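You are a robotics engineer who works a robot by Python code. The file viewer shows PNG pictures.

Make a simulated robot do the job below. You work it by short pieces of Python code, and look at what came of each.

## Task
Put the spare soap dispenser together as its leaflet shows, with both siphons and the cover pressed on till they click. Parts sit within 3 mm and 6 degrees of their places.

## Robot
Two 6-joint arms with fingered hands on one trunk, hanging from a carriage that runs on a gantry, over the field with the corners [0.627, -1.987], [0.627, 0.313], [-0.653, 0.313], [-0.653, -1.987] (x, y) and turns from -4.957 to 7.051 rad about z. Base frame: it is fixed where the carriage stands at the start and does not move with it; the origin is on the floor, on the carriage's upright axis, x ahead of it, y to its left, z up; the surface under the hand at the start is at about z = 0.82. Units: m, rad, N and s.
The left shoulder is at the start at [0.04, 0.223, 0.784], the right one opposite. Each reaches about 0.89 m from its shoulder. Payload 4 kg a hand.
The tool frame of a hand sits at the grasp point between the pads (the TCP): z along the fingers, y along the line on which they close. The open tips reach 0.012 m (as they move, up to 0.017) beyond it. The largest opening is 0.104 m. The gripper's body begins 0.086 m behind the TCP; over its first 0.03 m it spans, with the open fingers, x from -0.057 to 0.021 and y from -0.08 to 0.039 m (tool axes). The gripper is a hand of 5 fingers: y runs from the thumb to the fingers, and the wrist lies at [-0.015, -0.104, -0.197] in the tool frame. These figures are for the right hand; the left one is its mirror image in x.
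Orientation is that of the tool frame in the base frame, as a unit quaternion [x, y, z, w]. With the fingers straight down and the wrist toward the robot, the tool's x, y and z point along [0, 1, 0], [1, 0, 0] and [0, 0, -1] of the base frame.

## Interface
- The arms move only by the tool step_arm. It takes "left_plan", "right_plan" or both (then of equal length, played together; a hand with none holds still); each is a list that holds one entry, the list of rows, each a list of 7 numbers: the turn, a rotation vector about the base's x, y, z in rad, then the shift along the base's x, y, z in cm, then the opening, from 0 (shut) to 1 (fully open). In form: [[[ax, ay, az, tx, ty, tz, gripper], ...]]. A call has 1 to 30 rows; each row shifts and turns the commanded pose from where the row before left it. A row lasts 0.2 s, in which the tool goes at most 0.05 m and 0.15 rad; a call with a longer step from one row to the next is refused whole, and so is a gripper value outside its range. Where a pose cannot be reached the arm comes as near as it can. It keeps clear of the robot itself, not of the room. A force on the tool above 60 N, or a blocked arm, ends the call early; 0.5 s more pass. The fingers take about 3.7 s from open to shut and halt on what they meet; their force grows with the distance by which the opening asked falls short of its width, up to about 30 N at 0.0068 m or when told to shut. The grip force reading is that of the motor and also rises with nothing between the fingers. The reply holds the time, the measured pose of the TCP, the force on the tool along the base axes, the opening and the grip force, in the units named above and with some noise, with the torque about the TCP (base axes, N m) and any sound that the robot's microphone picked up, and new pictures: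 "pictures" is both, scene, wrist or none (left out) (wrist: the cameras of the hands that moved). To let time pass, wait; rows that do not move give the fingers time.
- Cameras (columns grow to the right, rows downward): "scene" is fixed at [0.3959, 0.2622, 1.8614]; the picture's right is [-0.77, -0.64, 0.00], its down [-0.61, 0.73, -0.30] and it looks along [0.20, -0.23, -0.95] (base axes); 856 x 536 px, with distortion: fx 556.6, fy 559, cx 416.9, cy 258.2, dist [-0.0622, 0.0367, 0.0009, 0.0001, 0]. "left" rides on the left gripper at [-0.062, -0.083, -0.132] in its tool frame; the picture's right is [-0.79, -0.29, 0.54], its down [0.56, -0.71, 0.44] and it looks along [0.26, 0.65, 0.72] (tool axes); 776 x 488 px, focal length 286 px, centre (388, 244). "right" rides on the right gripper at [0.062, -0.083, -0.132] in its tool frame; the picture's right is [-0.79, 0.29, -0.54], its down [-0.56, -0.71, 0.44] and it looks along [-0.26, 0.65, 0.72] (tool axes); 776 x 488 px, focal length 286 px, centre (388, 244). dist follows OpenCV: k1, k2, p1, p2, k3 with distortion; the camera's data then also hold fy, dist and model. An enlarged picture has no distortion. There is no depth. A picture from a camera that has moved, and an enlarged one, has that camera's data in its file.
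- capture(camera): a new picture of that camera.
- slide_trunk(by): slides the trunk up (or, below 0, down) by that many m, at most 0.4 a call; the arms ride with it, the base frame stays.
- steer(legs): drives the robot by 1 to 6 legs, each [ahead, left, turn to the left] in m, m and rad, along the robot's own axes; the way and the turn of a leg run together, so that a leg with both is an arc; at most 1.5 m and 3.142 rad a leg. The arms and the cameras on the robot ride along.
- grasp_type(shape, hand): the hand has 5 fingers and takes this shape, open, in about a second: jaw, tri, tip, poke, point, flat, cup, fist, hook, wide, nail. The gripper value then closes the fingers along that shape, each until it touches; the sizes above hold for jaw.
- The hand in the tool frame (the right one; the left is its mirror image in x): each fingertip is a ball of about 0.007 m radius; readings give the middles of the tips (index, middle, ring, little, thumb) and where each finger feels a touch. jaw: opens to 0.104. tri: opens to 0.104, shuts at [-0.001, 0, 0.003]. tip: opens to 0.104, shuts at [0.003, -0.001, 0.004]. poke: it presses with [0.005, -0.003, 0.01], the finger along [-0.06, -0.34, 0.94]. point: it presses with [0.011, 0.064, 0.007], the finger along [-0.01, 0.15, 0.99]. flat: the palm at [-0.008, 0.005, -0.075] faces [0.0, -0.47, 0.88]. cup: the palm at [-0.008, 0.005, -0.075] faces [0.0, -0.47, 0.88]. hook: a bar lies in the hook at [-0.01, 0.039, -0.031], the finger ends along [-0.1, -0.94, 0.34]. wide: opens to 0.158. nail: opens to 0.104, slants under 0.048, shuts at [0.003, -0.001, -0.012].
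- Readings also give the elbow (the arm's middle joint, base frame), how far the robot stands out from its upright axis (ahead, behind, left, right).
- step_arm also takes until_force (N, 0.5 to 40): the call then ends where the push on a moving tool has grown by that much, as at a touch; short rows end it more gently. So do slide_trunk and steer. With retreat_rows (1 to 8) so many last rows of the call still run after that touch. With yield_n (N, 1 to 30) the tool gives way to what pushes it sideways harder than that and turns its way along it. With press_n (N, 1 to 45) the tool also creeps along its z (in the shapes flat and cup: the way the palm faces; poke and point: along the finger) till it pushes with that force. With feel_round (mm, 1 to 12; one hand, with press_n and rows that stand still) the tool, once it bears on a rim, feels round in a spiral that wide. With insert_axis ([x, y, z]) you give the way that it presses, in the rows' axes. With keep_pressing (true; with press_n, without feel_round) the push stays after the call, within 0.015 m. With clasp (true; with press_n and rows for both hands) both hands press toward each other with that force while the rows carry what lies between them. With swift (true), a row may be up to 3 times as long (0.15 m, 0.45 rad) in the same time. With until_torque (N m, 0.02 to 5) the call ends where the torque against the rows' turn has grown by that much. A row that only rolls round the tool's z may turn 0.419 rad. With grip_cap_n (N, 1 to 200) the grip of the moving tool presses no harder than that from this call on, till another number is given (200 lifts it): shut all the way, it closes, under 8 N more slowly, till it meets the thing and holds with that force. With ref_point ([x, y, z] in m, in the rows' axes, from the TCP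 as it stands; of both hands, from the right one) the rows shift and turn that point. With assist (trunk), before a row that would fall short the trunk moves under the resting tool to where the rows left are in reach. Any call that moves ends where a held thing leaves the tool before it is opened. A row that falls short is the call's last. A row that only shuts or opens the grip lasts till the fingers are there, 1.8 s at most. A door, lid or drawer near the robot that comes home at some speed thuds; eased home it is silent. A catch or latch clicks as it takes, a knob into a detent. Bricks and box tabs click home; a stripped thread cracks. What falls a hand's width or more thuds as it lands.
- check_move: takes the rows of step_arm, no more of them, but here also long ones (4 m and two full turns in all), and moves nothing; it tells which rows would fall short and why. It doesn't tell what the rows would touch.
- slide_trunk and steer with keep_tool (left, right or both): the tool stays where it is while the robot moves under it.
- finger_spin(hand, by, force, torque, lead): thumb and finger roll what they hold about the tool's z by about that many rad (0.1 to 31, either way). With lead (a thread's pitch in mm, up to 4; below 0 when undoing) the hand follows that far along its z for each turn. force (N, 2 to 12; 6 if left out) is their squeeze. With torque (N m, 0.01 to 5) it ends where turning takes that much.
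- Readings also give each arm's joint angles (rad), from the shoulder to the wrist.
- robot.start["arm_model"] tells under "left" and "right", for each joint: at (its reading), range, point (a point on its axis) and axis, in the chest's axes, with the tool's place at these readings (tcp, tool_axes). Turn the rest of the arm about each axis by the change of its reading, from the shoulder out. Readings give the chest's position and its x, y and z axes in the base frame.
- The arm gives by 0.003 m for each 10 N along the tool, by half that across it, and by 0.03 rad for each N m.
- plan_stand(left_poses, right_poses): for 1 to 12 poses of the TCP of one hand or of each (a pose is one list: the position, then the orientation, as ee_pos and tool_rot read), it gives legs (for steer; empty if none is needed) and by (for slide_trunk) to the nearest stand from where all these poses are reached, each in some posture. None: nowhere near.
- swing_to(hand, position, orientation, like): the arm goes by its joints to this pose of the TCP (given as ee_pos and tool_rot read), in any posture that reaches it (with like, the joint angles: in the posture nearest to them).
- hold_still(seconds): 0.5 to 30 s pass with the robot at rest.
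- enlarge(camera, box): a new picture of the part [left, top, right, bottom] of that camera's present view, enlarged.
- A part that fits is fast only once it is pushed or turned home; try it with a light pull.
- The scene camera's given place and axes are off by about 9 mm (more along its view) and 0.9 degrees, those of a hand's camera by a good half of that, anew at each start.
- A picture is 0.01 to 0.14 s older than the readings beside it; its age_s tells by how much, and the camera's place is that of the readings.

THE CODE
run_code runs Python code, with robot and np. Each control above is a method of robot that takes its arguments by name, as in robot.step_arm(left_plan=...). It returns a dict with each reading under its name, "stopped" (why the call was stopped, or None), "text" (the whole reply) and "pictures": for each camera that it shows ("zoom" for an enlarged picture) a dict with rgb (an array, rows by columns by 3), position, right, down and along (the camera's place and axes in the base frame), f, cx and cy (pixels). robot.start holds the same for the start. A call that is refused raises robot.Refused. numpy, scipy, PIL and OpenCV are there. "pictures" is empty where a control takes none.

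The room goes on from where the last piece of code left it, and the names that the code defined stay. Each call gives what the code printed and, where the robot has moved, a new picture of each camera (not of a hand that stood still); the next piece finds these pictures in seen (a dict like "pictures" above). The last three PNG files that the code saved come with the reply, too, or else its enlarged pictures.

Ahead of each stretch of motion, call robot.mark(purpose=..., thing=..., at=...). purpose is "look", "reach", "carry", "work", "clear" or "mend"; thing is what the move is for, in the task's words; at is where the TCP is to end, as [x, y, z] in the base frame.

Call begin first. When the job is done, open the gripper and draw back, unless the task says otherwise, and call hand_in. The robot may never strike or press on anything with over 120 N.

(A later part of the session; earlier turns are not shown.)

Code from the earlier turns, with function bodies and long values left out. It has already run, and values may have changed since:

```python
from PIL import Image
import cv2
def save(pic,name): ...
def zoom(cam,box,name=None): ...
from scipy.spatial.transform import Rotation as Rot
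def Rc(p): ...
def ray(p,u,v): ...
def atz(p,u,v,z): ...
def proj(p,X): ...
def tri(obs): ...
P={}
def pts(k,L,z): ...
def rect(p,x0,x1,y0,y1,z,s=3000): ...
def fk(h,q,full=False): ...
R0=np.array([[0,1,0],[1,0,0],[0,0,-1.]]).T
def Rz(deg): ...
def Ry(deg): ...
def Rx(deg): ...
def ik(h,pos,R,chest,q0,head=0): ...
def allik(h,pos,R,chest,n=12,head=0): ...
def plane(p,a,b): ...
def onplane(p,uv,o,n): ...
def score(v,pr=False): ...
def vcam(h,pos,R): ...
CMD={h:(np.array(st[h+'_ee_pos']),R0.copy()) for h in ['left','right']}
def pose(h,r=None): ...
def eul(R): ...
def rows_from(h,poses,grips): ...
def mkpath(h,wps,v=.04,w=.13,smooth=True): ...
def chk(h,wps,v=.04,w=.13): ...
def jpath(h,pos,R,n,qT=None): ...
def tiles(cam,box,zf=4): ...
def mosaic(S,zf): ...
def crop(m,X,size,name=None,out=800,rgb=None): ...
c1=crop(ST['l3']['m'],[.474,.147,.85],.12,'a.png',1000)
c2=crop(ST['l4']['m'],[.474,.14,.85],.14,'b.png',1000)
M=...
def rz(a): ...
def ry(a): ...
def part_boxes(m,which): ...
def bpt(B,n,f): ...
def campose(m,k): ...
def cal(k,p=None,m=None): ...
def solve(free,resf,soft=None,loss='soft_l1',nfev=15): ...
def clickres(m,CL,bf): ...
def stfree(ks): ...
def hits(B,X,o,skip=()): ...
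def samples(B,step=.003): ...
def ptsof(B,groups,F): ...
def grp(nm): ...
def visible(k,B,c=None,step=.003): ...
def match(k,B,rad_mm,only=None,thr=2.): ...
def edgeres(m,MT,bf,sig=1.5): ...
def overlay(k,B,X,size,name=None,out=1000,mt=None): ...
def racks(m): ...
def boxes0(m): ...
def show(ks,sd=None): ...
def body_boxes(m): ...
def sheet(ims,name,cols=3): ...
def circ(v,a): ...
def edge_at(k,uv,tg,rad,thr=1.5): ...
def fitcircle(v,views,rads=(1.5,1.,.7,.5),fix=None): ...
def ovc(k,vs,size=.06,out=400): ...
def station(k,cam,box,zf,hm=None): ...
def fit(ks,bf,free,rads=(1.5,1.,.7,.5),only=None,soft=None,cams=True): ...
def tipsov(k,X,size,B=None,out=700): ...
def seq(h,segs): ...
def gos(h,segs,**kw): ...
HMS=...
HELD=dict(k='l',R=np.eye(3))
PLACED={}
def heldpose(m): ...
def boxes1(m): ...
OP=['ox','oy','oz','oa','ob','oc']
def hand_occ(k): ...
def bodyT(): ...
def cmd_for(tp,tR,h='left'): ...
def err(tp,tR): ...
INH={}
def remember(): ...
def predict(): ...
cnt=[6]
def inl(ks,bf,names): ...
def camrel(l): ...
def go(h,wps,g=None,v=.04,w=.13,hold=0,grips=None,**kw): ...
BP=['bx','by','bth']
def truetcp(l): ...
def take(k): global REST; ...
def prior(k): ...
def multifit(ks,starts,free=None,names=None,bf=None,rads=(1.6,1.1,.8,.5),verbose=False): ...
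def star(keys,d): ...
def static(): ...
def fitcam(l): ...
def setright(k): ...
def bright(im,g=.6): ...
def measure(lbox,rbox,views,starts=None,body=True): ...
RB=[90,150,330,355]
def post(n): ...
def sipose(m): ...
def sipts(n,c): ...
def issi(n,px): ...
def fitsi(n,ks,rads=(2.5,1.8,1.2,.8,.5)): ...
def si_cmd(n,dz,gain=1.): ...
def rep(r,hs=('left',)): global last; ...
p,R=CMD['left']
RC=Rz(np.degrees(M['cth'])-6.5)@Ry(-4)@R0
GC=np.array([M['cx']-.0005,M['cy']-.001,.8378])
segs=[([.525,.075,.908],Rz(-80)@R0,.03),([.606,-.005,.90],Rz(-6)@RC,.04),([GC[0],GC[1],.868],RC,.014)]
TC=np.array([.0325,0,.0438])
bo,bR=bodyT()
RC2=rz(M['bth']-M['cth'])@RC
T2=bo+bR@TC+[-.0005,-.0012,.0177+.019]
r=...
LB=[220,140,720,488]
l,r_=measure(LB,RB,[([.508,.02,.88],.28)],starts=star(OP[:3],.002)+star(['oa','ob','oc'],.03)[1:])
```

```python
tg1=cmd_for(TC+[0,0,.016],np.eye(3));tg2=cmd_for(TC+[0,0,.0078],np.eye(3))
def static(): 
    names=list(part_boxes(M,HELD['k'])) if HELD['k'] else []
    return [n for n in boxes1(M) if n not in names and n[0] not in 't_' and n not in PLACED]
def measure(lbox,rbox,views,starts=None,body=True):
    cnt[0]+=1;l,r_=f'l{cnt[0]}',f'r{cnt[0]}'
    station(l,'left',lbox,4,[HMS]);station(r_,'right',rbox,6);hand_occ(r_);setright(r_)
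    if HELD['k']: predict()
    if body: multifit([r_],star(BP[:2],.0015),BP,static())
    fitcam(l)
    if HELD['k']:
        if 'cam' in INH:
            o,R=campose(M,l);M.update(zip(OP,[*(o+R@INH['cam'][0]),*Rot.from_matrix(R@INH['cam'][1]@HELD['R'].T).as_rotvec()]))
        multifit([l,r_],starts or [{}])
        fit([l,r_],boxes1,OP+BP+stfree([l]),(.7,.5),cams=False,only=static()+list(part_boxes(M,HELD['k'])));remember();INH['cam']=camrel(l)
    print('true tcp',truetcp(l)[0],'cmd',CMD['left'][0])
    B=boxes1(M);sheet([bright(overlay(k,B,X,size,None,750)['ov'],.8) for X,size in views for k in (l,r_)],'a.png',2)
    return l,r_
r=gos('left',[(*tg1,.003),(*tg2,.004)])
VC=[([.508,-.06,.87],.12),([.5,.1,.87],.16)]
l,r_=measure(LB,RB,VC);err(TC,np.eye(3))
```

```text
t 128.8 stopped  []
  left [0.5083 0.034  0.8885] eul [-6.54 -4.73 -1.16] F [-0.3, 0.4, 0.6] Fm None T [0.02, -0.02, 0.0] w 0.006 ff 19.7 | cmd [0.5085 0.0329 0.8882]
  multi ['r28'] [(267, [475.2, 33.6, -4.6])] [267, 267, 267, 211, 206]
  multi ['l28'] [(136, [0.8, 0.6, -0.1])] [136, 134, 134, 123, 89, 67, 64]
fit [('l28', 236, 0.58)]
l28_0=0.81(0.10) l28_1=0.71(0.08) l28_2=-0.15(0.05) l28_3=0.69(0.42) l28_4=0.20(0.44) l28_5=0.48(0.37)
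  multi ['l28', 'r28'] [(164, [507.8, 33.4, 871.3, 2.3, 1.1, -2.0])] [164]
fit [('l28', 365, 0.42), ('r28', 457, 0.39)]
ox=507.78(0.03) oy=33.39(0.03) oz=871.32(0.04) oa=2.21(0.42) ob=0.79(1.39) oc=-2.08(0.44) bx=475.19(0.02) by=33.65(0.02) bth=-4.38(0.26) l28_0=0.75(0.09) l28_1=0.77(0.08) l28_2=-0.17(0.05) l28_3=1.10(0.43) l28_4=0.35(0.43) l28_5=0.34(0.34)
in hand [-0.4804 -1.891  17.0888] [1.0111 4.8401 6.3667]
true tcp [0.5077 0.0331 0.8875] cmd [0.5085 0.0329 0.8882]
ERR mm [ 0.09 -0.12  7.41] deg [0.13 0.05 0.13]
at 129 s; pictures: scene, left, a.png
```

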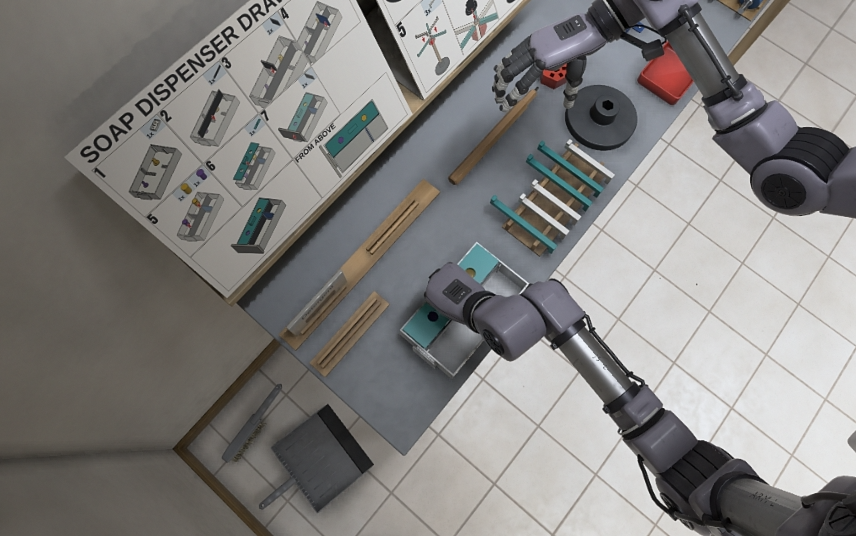

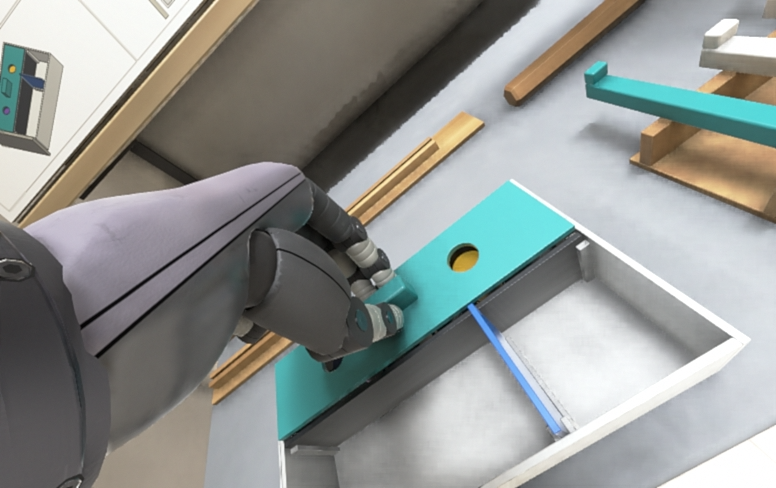

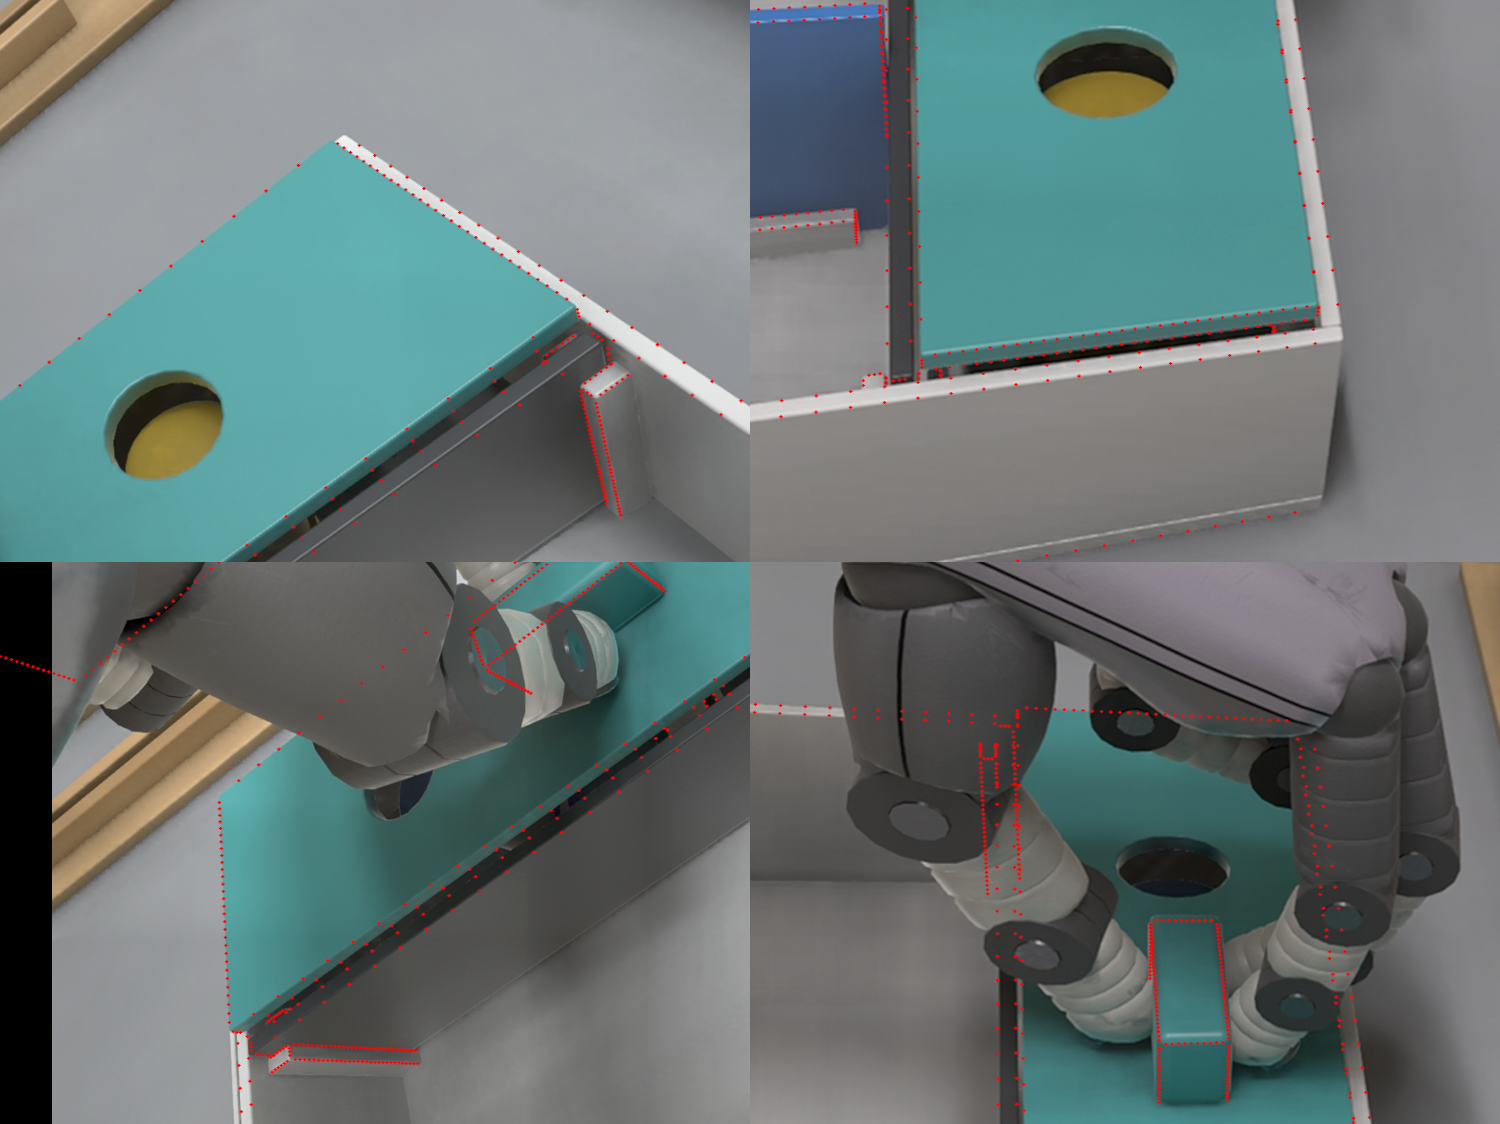

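```python
p,R=CMD['left'];robot.mark(purpose='work',thing='cover',at=(p+[0,0,-.0074]).tolist())
r=go('left',[(p+[0,0,-.012],R)],v=.0015,until_force=7);print(r['left_touch'])
l,r_=measure(LB,RB,VC);err(TC,np.eye(3))
```

```text
t 130.8 stopped stopped in row 8 (left hand): the force on the tool changed by as much as was asked; the c ['heard: snap']
  left [0.5079 0.0332 0.8816] eul [-6.54 -4.73 -1.16] F [-0.7, -0.3, 0.0] Fm None T [-0.03, -0.04, 0.01] w 0.0059 ff 19.8 | cmd [0.5085 0.0329 0.8816]
[[-0.0072, 0.0061, 0.0041], [0.0102, 0.0042, 0.0033], None, None, [0.0011, -0.0065, 0.0031]]
  multi ['r29'] [(288, [475.7, 33.9, -4.0])] [288, 288, 288, 288, 235]
  multi ['l29'] [(182, [0.3, -0.2, -0.3])] [182, 181, 181, 178, 126, 103, 95]
fit [('l29', 299, 0.58)]
l29_0=0.20(0.08) l29_1=-0.17(0.06) l29_2=-0.23(0.03) l29_3=0.06(0.34) l29_4=0.79(0.37) l29_5=0.31(0.27)
  multi ['l29', 'r29'] [(129, [508.5, 33.6, 865.2, 2.2, -2.8, -2.5])] [129]
fit [('l29', 388, 0.41), ('r29', 432, 0.34)]
ox=508.44(0.03) oy=33.59(0.03) oz=865.22(0.04) oa=2.42(0.44) ob=-3.37(1.47) oc=-2.33(0.48) bx=475.72(0.02) by=33.91(0.02) bth=-3.99(0.26) l29_0=0.35(0.08) l29_1=-0.14(0.07) l29_2=-0.27(0.03) l29_3=0.11(0.36) l29_4=0.20(0.38) l29_5=0.43(0.29)
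in hand [ 0.6277 -0.8884 16.3575] [1.0361 4.6031 6.35  ]
true tcp [0.5086 0.0333 0.8812] cmd [0.5085 0.0329 0.8816]
ERR mm [ 0.22 -0.19  1.31] deg [ 0.14 -0.19  0.1 ]
at 131 s; pictures: scene, left, a.png
```

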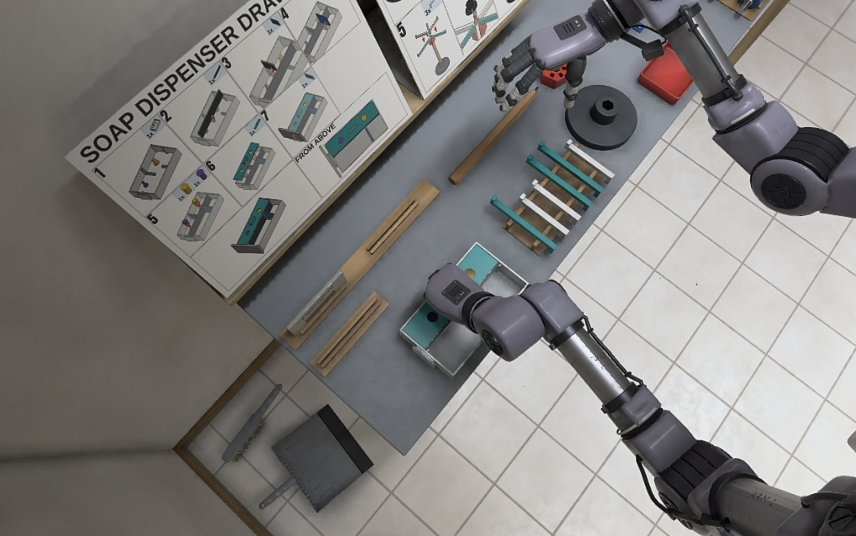

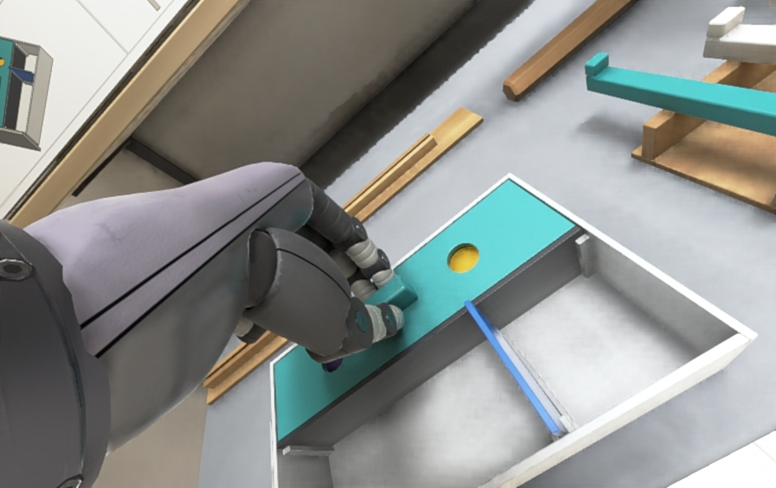

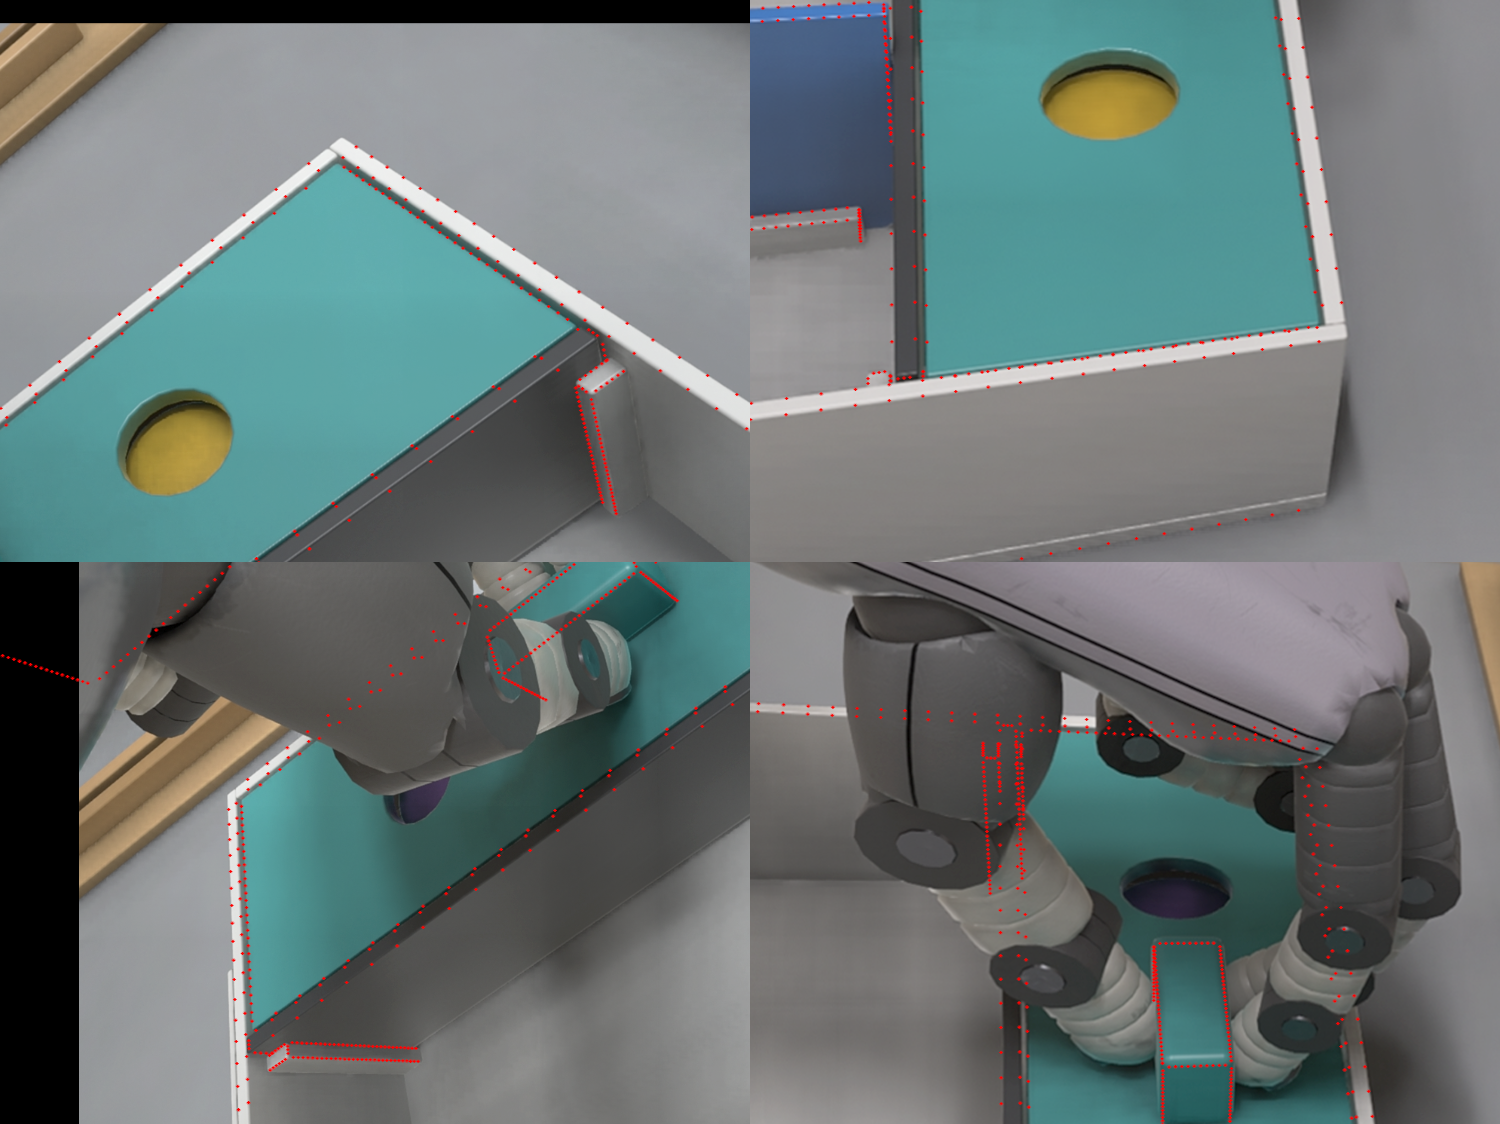

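```python
p,R=CMD['left'];r=go('left',[(p+[0,0,.002],R)],v=.002,hold=4)
# T-rail geometry from the earlier pictures
sv={k:M[k] for k in BP};M.update(bx=.47559,by=.03284,bth=-.00225)
bo,bR=bodyT()
l3c=cal('l3',c1);l4c=cal('l4',c2);sFc=cal('s',P['sF'])
for n,o in {'neck -x outer top':[(l3c,530,461),(l4c,438,509),(sFc,460,328)],'neck +x outer top':[(l3c,312,199),(l4c,320,224),(sFc,307,196)],
 'plate top -x outer':[(l3c,526,494),(l4c,432,543),(sFc,466,348)],'plate top +x outer':[(l3c,276,182),(l4c,299,215),(sFc,287,196)],
 'shoulder -x outer':[(l3c,527,535),(l4c,448,568),(sFc,470,366)],'shoulder +x outer':[(l3c,251,189),(l4c,300,204),(sFc,275,192)],
 'shoulder -x inner':[(l3c,557,526),(l4c,465,562),(sFc,480,355)],'bottom -x outer':[(l3c,476,641),(sFc,467,384)],'bottom +x outer':[(l3c,232,316),(sFc,275,221)]}.items():
    X,e=tri(o);print(n,bR.T@(X-bo)*1000,e)
M.update(sv)
# leaflet top view: map it onto the body
src=np.float32([(539,52),(629,217),(373,469),(266,312)]);dst=np.float32([(62.5,-110),(-62.5,-110),(-62.5,110),(62.5,110)])
Hm=cv2.getPerspectiveTransform(src,dst)
S_=np.array([[8,0,640],[0,8,-720],[0,0,1.]]);w=cv2.warpPerspective(np.array(P['sG']['rgb']).astype(np.uint8),S_@Hm,(1280,400),flags=cv2.INTER_CUBIC)
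for y in range(110,130,5): cv2.line(w,(0,y*8-720),(60,y*8-720),(255,0,0));cv2.line(w,(620,y*8-720),(660,y*8-720),(255,0,0))
Image.fromarray(w).save('a.png')
```

```text
t 131.9 stopped  []
  left [0.5061 0.0342 0.882 ] eul [-6.62 -4.56 -1.16] F [-0.6, 0.2, -3.2] Fm [-0.24, 0.05, -2.77] T [-0.02, -0.02, 0.01] w 0.0054 ff 19.8 | cmd [0.5085 0.0329 0.8836]
neck -x outer top [-19.8825 113.7599  45.3403] [0.3594 0.1737 0.1992]
neck +x outer top [ 19.8893 113.8209  45.049 ] [0.2445 0.1848 0.3006]
plate top -x outer [-23.3145 116.1273  45.7435] [0.2898 0.0612 0.2374]
plate top +x outer [ 22.7566 116.2139  45.9708] [0.3064 0.4291 0.1287]
shoulder -x outer [-25.9612 117.2809  40.6693] [0.2224 0.2099 0.3921]
shoulder +x outer [ 25.613  116.9894  41.1477] [0.2424 0.2353 0.3662]
shoulder -x inner [-26.1575 114.539   41.1814] [0.1606 0.1137 0.2415]
bottom -x outer [-26.1296 116.9234   4.1559] [0.0908 0.0908]
bottom +x outer [ 25.4915 117.2597   5.1505] [0.043 0.043]
at 132 s; pictures: scene, a.png
```

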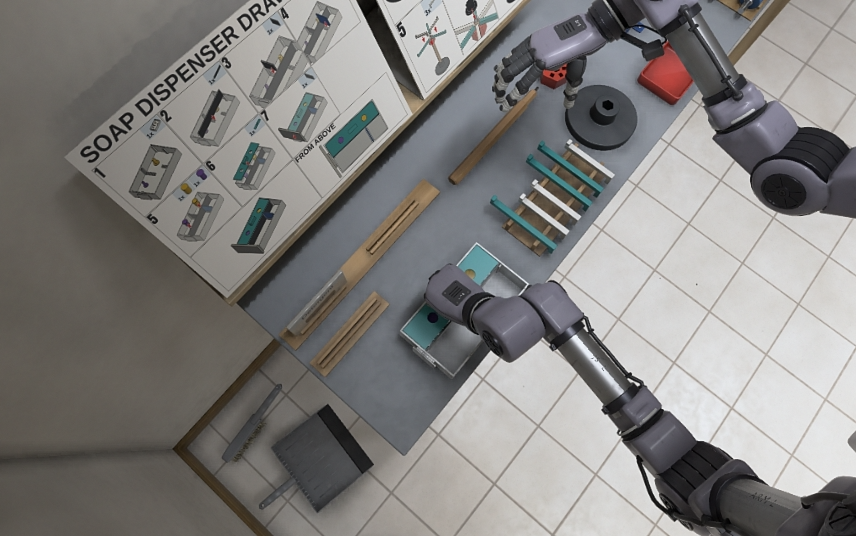

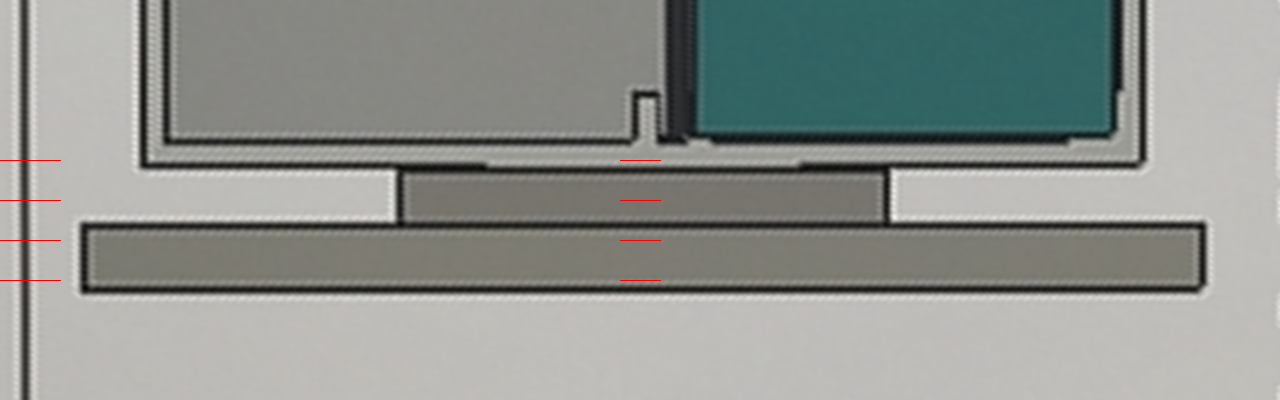

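```python
p,R=CMD['left'];r=go('left',[(p+[0,0,-.002],R)],v=.002)
for n,b in part_boxes(M,'c').items(): PLACED[n]=(np.array([.0326,0,.0449]),np.eye(3),b[2],b[3])
HELD['k']=None;INH.clear()
robot.mark(purpose='clear',thing='cover',at=[.508,.033,.912])
r=go('left',[],g=.25,hold=1)
p,R=CMD['left'];r=gos('left',[(p+[0,0,.028],R,.014)])
print(pose('left')[0]-CMD['left'][0])
RF=Rot.from_rotvec(-np.radians([0,7,6.5])).as_matrix()@R0
GF=np.array([.6850,.2020,.8908])
robot.mark(purpose='reach',thing='front panel',at=GF.tolist())
segs=[([.525,.05,.922],RF,.03),([.668,.188,.922],RF,.04),([GF[0],GF[1],.917],RF,.012)]
chk('left',seq('left',segs+[(GF,RF,.02)]),.0499,.1499)
r=gos('left',segs)
cnt[0]+=1;l=f'l{cnt[0]}';r_=f'r{cnt[0]}';station(l,'left',[250,150,776,488],3);station(r_,'right',[90,120,340,355],6);hand_occ(r_);setright(r_)
multifit([r_],star(BP[:2],.0015)+star(['bth'],.015),BP,static());fitcam(l);print(truetcp(l)[0],CMD['left'][0])
sheet([tipsov(r_,[.685,.2,.9],.2,boxes1(M),800),overlay(l,boxes1(M),[.66,.17,.86],.25,None,800)['ov']],'a.png',2)
```

```text
t 132.4 stopped  []
  left [0.5083 0.0337 0.8816] eul [-6.54 -4.73 -1.16] F [-0.3, 0.2, -0.9] Fm None T [-0.01, -0.03, -0.01] w 0.0054 ff 19.7 | cmd [0.5085 0.0329 0.8816]
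t 133.9 stopped  []
  left [0.509  0.0339 0.8826] eul [-6.54 -4.73 -1.16] F [1.9, -0.5, 2.9] Fm [0.14, 0.17, 0.77] T [-0.01, 0.07, 0.02] w 0.0282 ff 0.1 | cmd [0.5085 0.0329 0.8816]
t 134.8 stopped  []
  left [0.5093 0.0343 0.9102] eul [-6.54 -4.73 -1.16] F [-1.0, 1.0, 0.6] Fm None T [0.01, -0.02, 0.0] w 0.0244 ff 0.1 | cmd [0.5085 0.0329 0.9096]
[0.0008 0.0014 0.0006]
every row is in reach
left fingertips at the last pose, as now bent (base frame): [[0.704, 0.194, 0.89], [0.706, 0.211, 0.89], [0.674, 0.23, 0.945], [0.673, 0.247, 0.952], [0.664, 0.206, 0.884]]
t 136.8 stopped  []
  left [0.6847 0.2042 0.917 ] eul [-6.6  -7.21 -0.34] F [-0.2, 0.8, 0.3] Fm None T [0.01, -0.01, -0.02] w 0.0248 ff 0.0 | cmd [0.685 0.202 0.917]
  multi ['r30'] [(346, [475.1, 34.0, -6.7])] [346, 346, 346, 346, 346, 346, 346, 250]
  multi ['l30'] [(49, [-0.3, -1.8, -0.9])] [49, 49, 48, 41, 41, 40, 39]
fit [('l30', 75, 0.45)]
l30_0=-0.39(0.30) l30_1=-1.47(0.27) l30_2=-1.47(0.23) l30_3=2.15(1.08) l30_4=-0.48(1.09) l30_5=1.16(0.89)
[0.6858 0.2029 0.9195] [0.685 0.202 0.917]
at 137 s; pictures: scene, left, a.png
```

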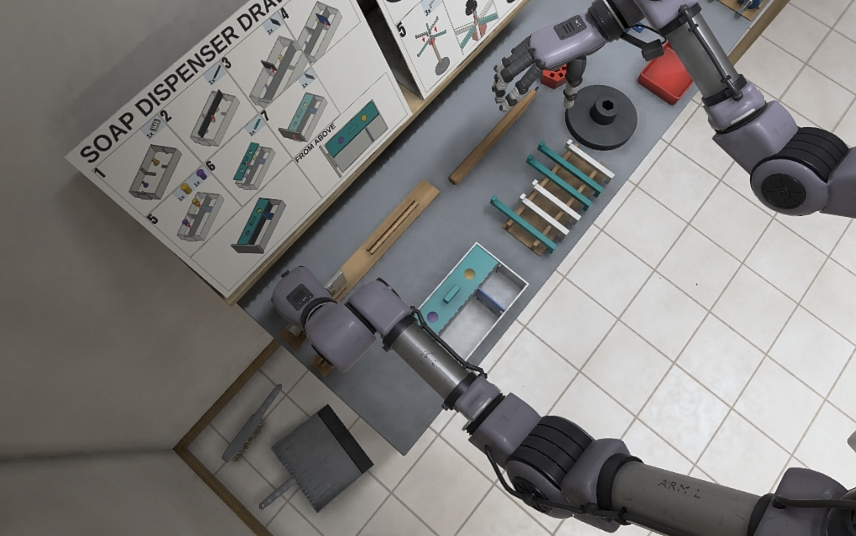

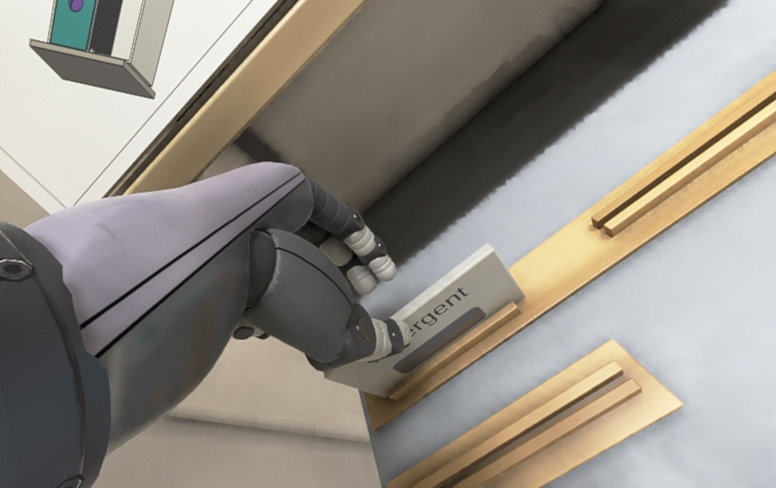

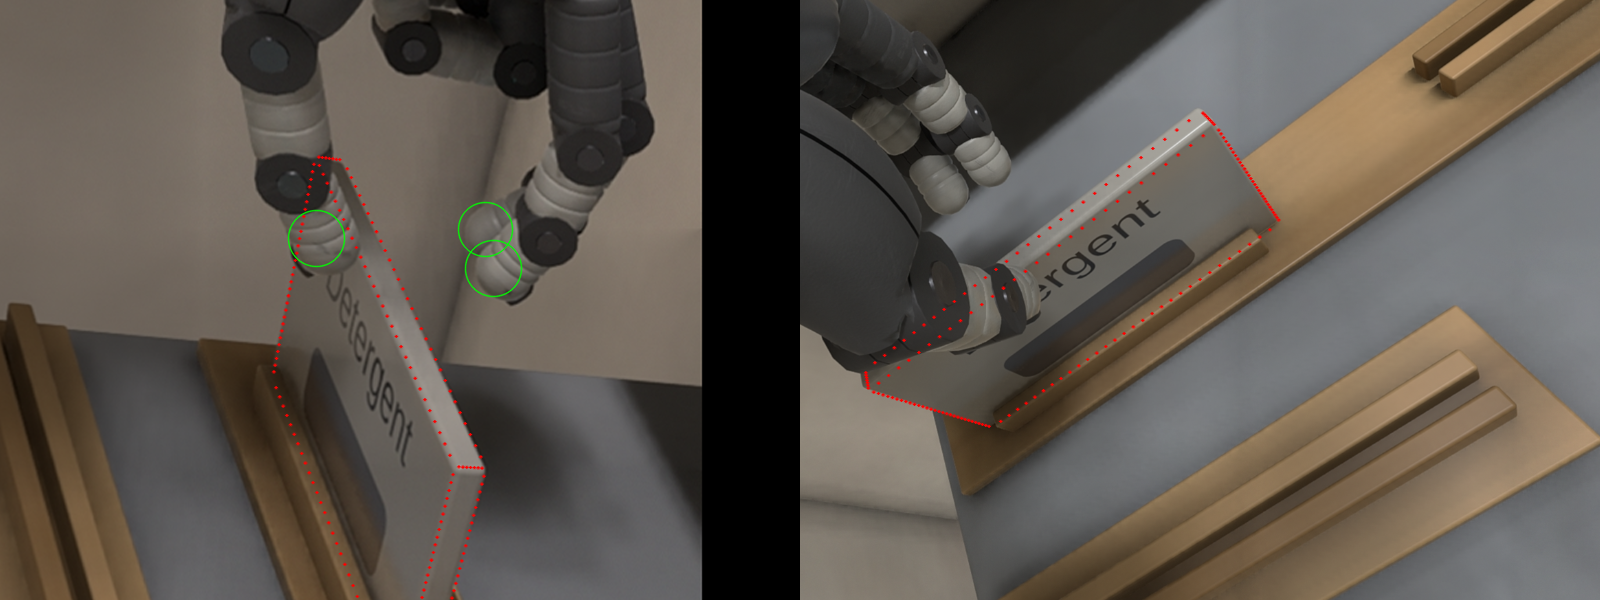

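```python
CMD['left']=(CMD['left'][0]+[0,.0012,0],CMD['left'][1])
r=gos('left',[(GF,RF,.009)],g=.19)
r=go('left',[],g=0.,hold=3,grip_cap_n=26);print(r['left_fingertips'],r['left_touch'])
zoom('left',[260,200,540,400],'a.png');zoom('right',[235,140,365,222],'b.png')
```

```text
t 137.8 stopped  []
  left [0.6848 0.2019 0.892 ] eul [-6.6  -7.21 -0.34] F [-0.8, -1.3, 0.2] Fm None T [0.01, -0.01, -0.01] w 0.0196 ff 0.0 | cmd [0.685  0.202  0.8908]
t 139.7 stopped  []
  left [0.6848 0.2023 0.8922] eul [-6.44 -7.21 -0.32] F [0.4, 0.4, -0.5] Fm [0.11, 0.17, 0.16] T [-0.01, -0.04, 0.01] w 0.0001 ff 26.1 | cmd [0.685  0.202  0.8908]
[[-0.0066, 0.0083, 0.005], [0.01, 0.0067, 0.0034], [0.0271, -0.007, -0.0627], [0.0421, -0.0094, -0.067], [0.0009, -0.0102, 0.0027]] [[-0.0058, 0.0037, 0.0037], [0.011, 0.0019, 0.0031], None, None, [0.0009, -0.0044, 0.0029]]
at 140 s; pictures: scene, left, a.png, b.png
```

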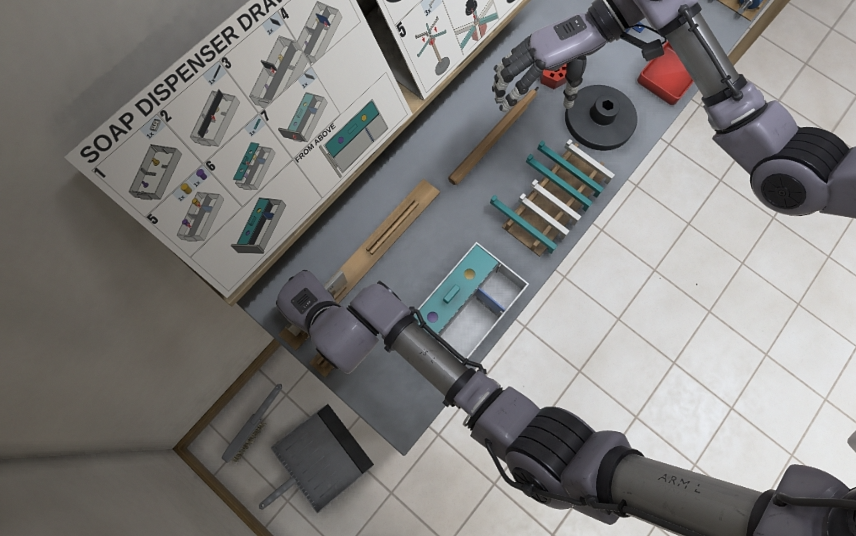

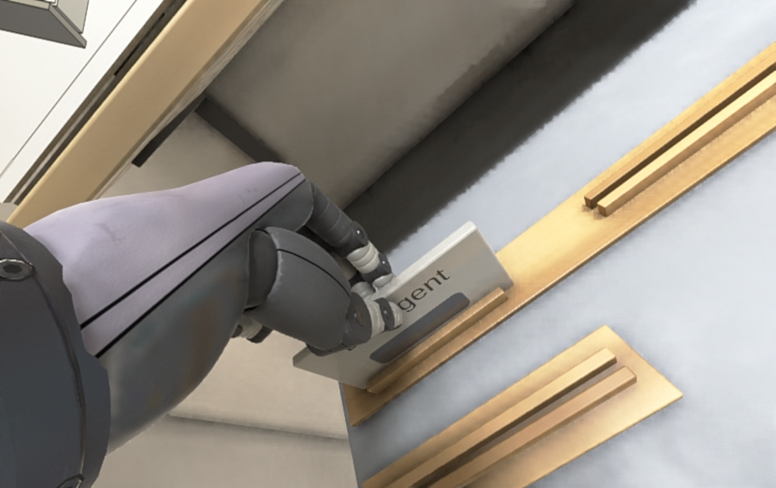

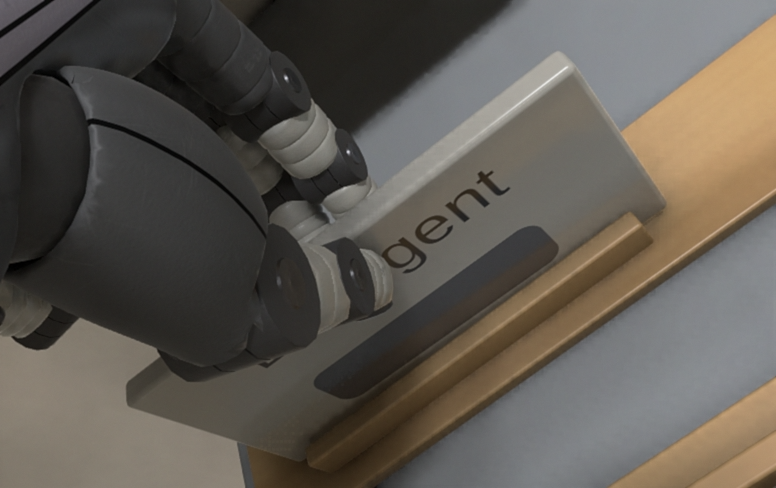

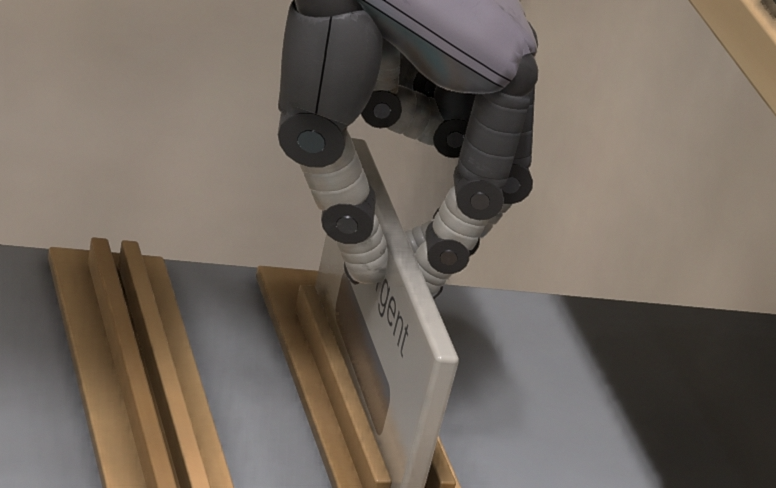

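```python
M.update(tw=.026,tn=.020,t1=.0042,t2=.0072,th=.0455,tb=.0045)
take('f');HELD['R']=Rz(-90);TF=np.array([0,.1216,.0005]);bo,bR=bodyT();R9=Rz(-90.4)@RF
T3=bo+bR@TF+[-.0005,.004,.0655+.056]
segs=[(GF+[0,0,.021],RF,.007),([.655,.205,.928],Rz(-5)@RF,.018),([.57,.195,.948],Rz(-50)@RF,.025),([.49,.17,.948],Rz(-86)@RF,.025),(T3,R9,.009)]
chk('left',seq('left',segs),.0499,.1499)
robot.mark(purpose='carry',thing='front panel',at=(T3-[0,.004,.056]).tolist())
r=gos('left',segs);print(r['left_fingertips'],r['left_touch'])
LB=[250,100,640,440];RB=[90,130,260,355]
l,r_=measure(LB,RB,[([.476,.15,.895],.2)],starts=star(OP[:3],.002)+star(['oa','oc'],.04)[1:]);err(TF,Rz(-90))
c=crop(cal(r_),[.476,.15,.9],.16,None,1200);Image.fromarray(bright(c['rgb'],.7)).save('b.png');crF=c
```

```text
in hand [ 0.1342 -7.2109 65.1528] [-0.0462  6.4329  6.2786]
every row is in reach
left fingertips at the last pose, as now bent (base frame): [[0.469, 0.152, 0.939], [0.485, 0.151, 0.94], [0.504, 0.171, 1.005], [0.519, 0.172, 1.008], [0.477, 0.169, 0.939]]
t 144.1 stopped  []
  left [0.4761 0.1596 0.9422] eul [-97.21   0.55  -6.86] F [-0.7, 0.0, -0.6] Fm None T [0.0, 0.01, -0.01] w 0.0001 ff 25.7 | cmd [0.4755 0.1596 0.9421]
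[[-0.0056, 0.0067, 0.0052], [0.01, 0.0067, 0.0034], [0.0274, -0.0046, -0.0651], [0.0433, -0.0079, -0.0696], [0.0013, -0.01, 0.0022]] [[-0.0067, 0.003, 0.0043], [0.0101, 0.0018, 0.0029], None, None, [0.0006, -0.0052, 0.0032]]
  multi ['r31'] [(310, [475.5, 34.4, -6.6])] [310, 310, 310, 310, 211]
  multi ['l31'] [(136, [-0.1, 2.0, 0.9])] [136, 136, 129, 102, 90, 66, 64]
fit [('l31', 189, 0.39)]
l31_0=-0.74(0.35) l31_1=2.42(0.30) l31_2=0.85(0.20) l31_3=1.32(0.86) l31_4=1.70(0.95) l31_5=1.56(0.76)
  multi ['l31', 'r31'] [(126, [480.3, 160.7, 877.9, 11.3, -28.9, -52.0])] [126, 99, 89, 89, 85, 81, 54, 50, 43, 41, 30]
fit [('l31', 285, 0.39), ('r31', 473, 0.3)]
ox=480.56(0.04) oy=160.70(0.07) oz=878.07(0.06) oa=11.69(1.00) ob=-31.92(0.71) oc=-51.09(0.79) bx=475.48(0.01) by=34.41(0.02) bth=-6.50(0.20) l31_0=-1.11(0.20) l31_1=2.33(0.16) l31_2=0.67(0.09) l31_3=1.07(0.45) l31_4=2.50(0.60) l31_5=2.46(0.66)
in hand [ 3.9307 -9.321  63.4956] [1.7204 7.6664 4.1971]
true tcp [0.4775 0.1607 0.9418] cmd [0.4755 0.1596 0.9421]
ERR mm [ 4.26  4.72 57.46] deg [ 0.68 -1.83 -2.55]
at 144 s; pictures: scene, left, a.png, b.png
```

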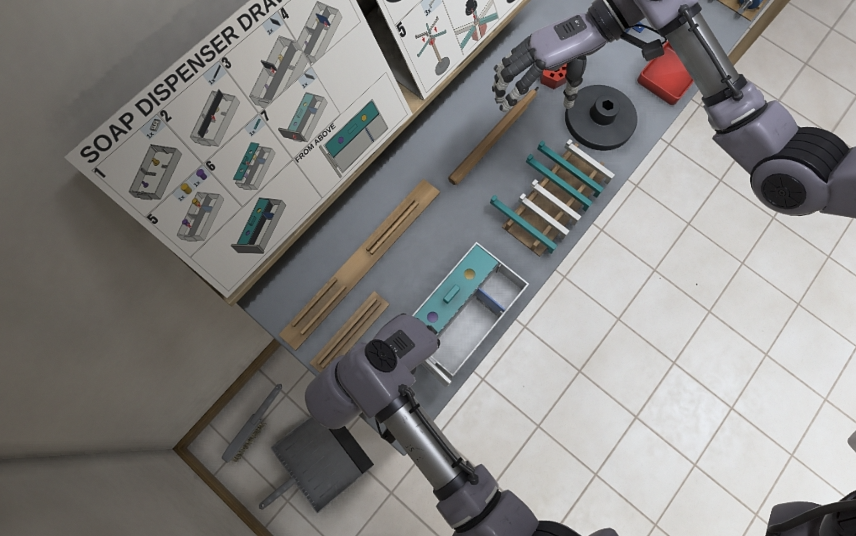

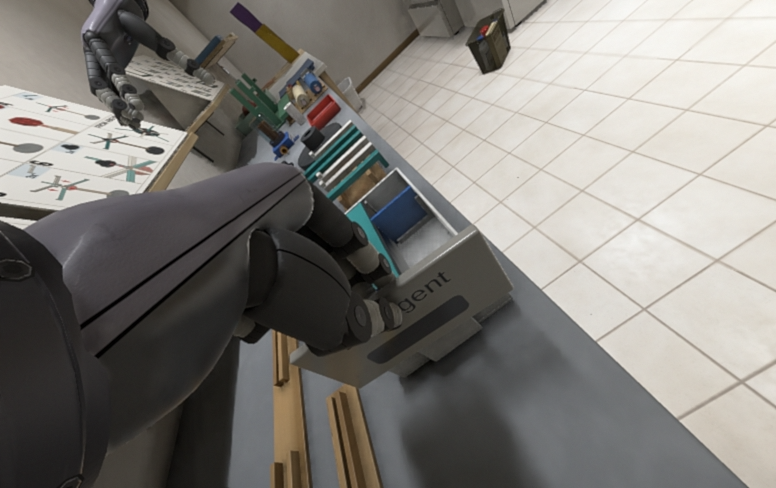

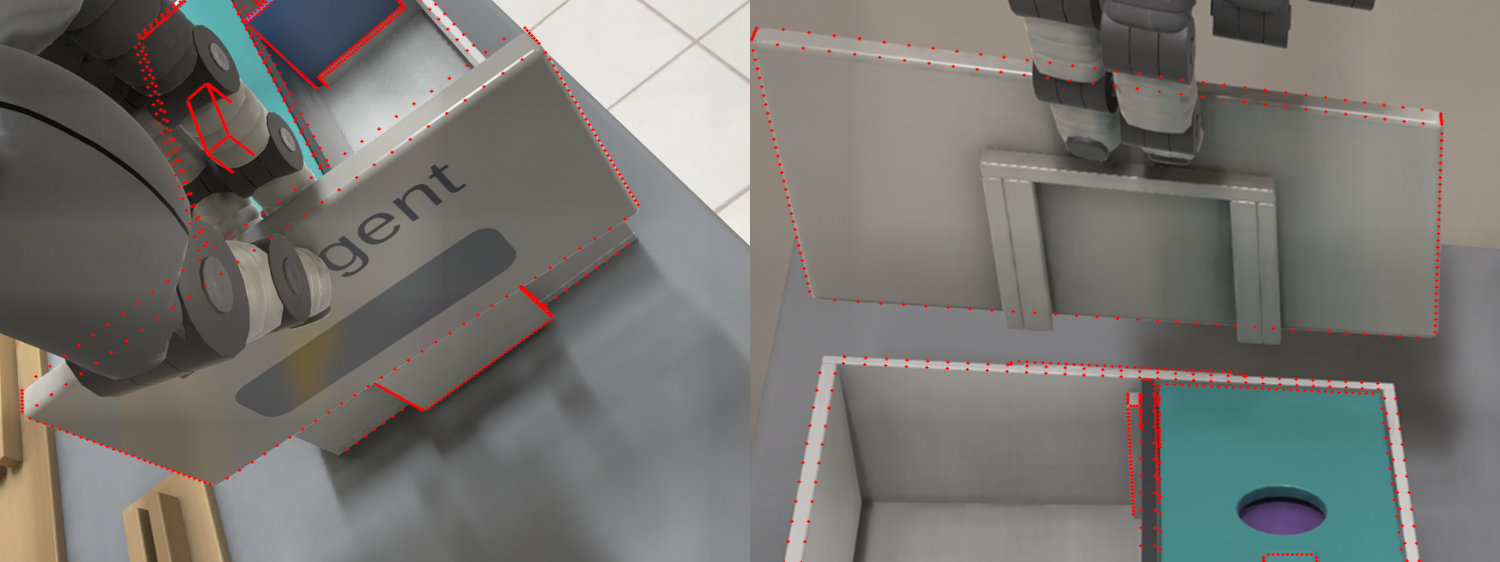

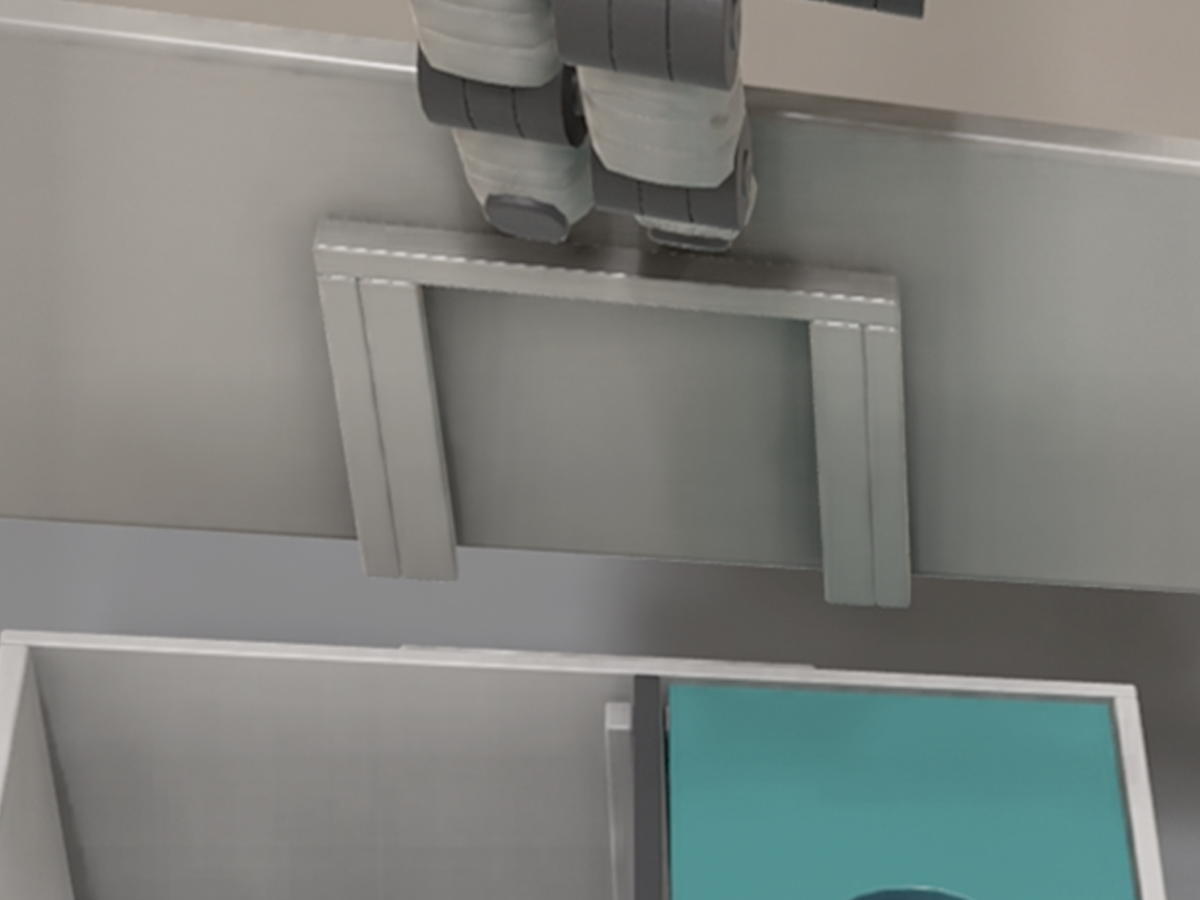

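```python
M.update(kw=.0305,ki=.0205,kd=.0112,kb=0.,kt=.046,kc=.042)
_pb=part_boxes
def part_boxes(m,which):
    B=_pb(m,which)
    if 'f' in B:
        o,R=B['f'][:2];A=np.array
        B['k1']=(o,R,A([m['ft']/2,m['ki'],m['kb']]),A([m['kd'],m['kw'],m['kc']]));B['k2']=(o,R,A([m['ft']/2,-m['kw'],m['kb']]),A([m['kd'],-m['ki'],m['kc']]))
        B['k3']=(o,R,A([m['ft']/2,-m['kw'],m['kc']]),A([m['kd'],m['kw'],m['kt']]))
    return B
o,R=heldpose(M)
for n,uv in dict(lo=(366,576),li=(458,581),ri=(826,603),ro=(911,608),capl=(314,247),capr=(899,302),inl=(424,286),inr=(808,321)).items():
    print(n,R.T@(onplane(crF,uv,o+R[:,0]*.0112,R[:,0])-o)*1000)
s_=f's{cnt[0]}';station(s_,'scene',[395,235,540,392],6);hand_occ(s_)
B=boxes1(M)
sheet([bright(overlay(s_,B,[.42,.155,.9],.08,None,750)['ov'],.8),bright(overlay(l,B,[.42,.16,.92],.08,None,750)['ov'],.8),bright(overlay(l,B,[.54,.16,.92],.1,None,750)['ov'],.8),bright(overlay(l,B,[.44,0,.87],.16,None,750)['ov'],.8)],'a.png',2)
```

```text
lo [ 11.2    -29.9597  -0.3418]
li [ 11.2    -20.2379  -0.2651]
ri [11.2    20.9586 -0.2866]
ro [11.2    31.0455 -0.2776]
capl [ 11.2    -30.1342  49.3984]
capr [11.2    30.8681 49.8819]
inl [ 11.2    -19.7157  45.2995]
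inr [11.2    20.6101 45.5799]
at 144 s; pictures: a.png
```

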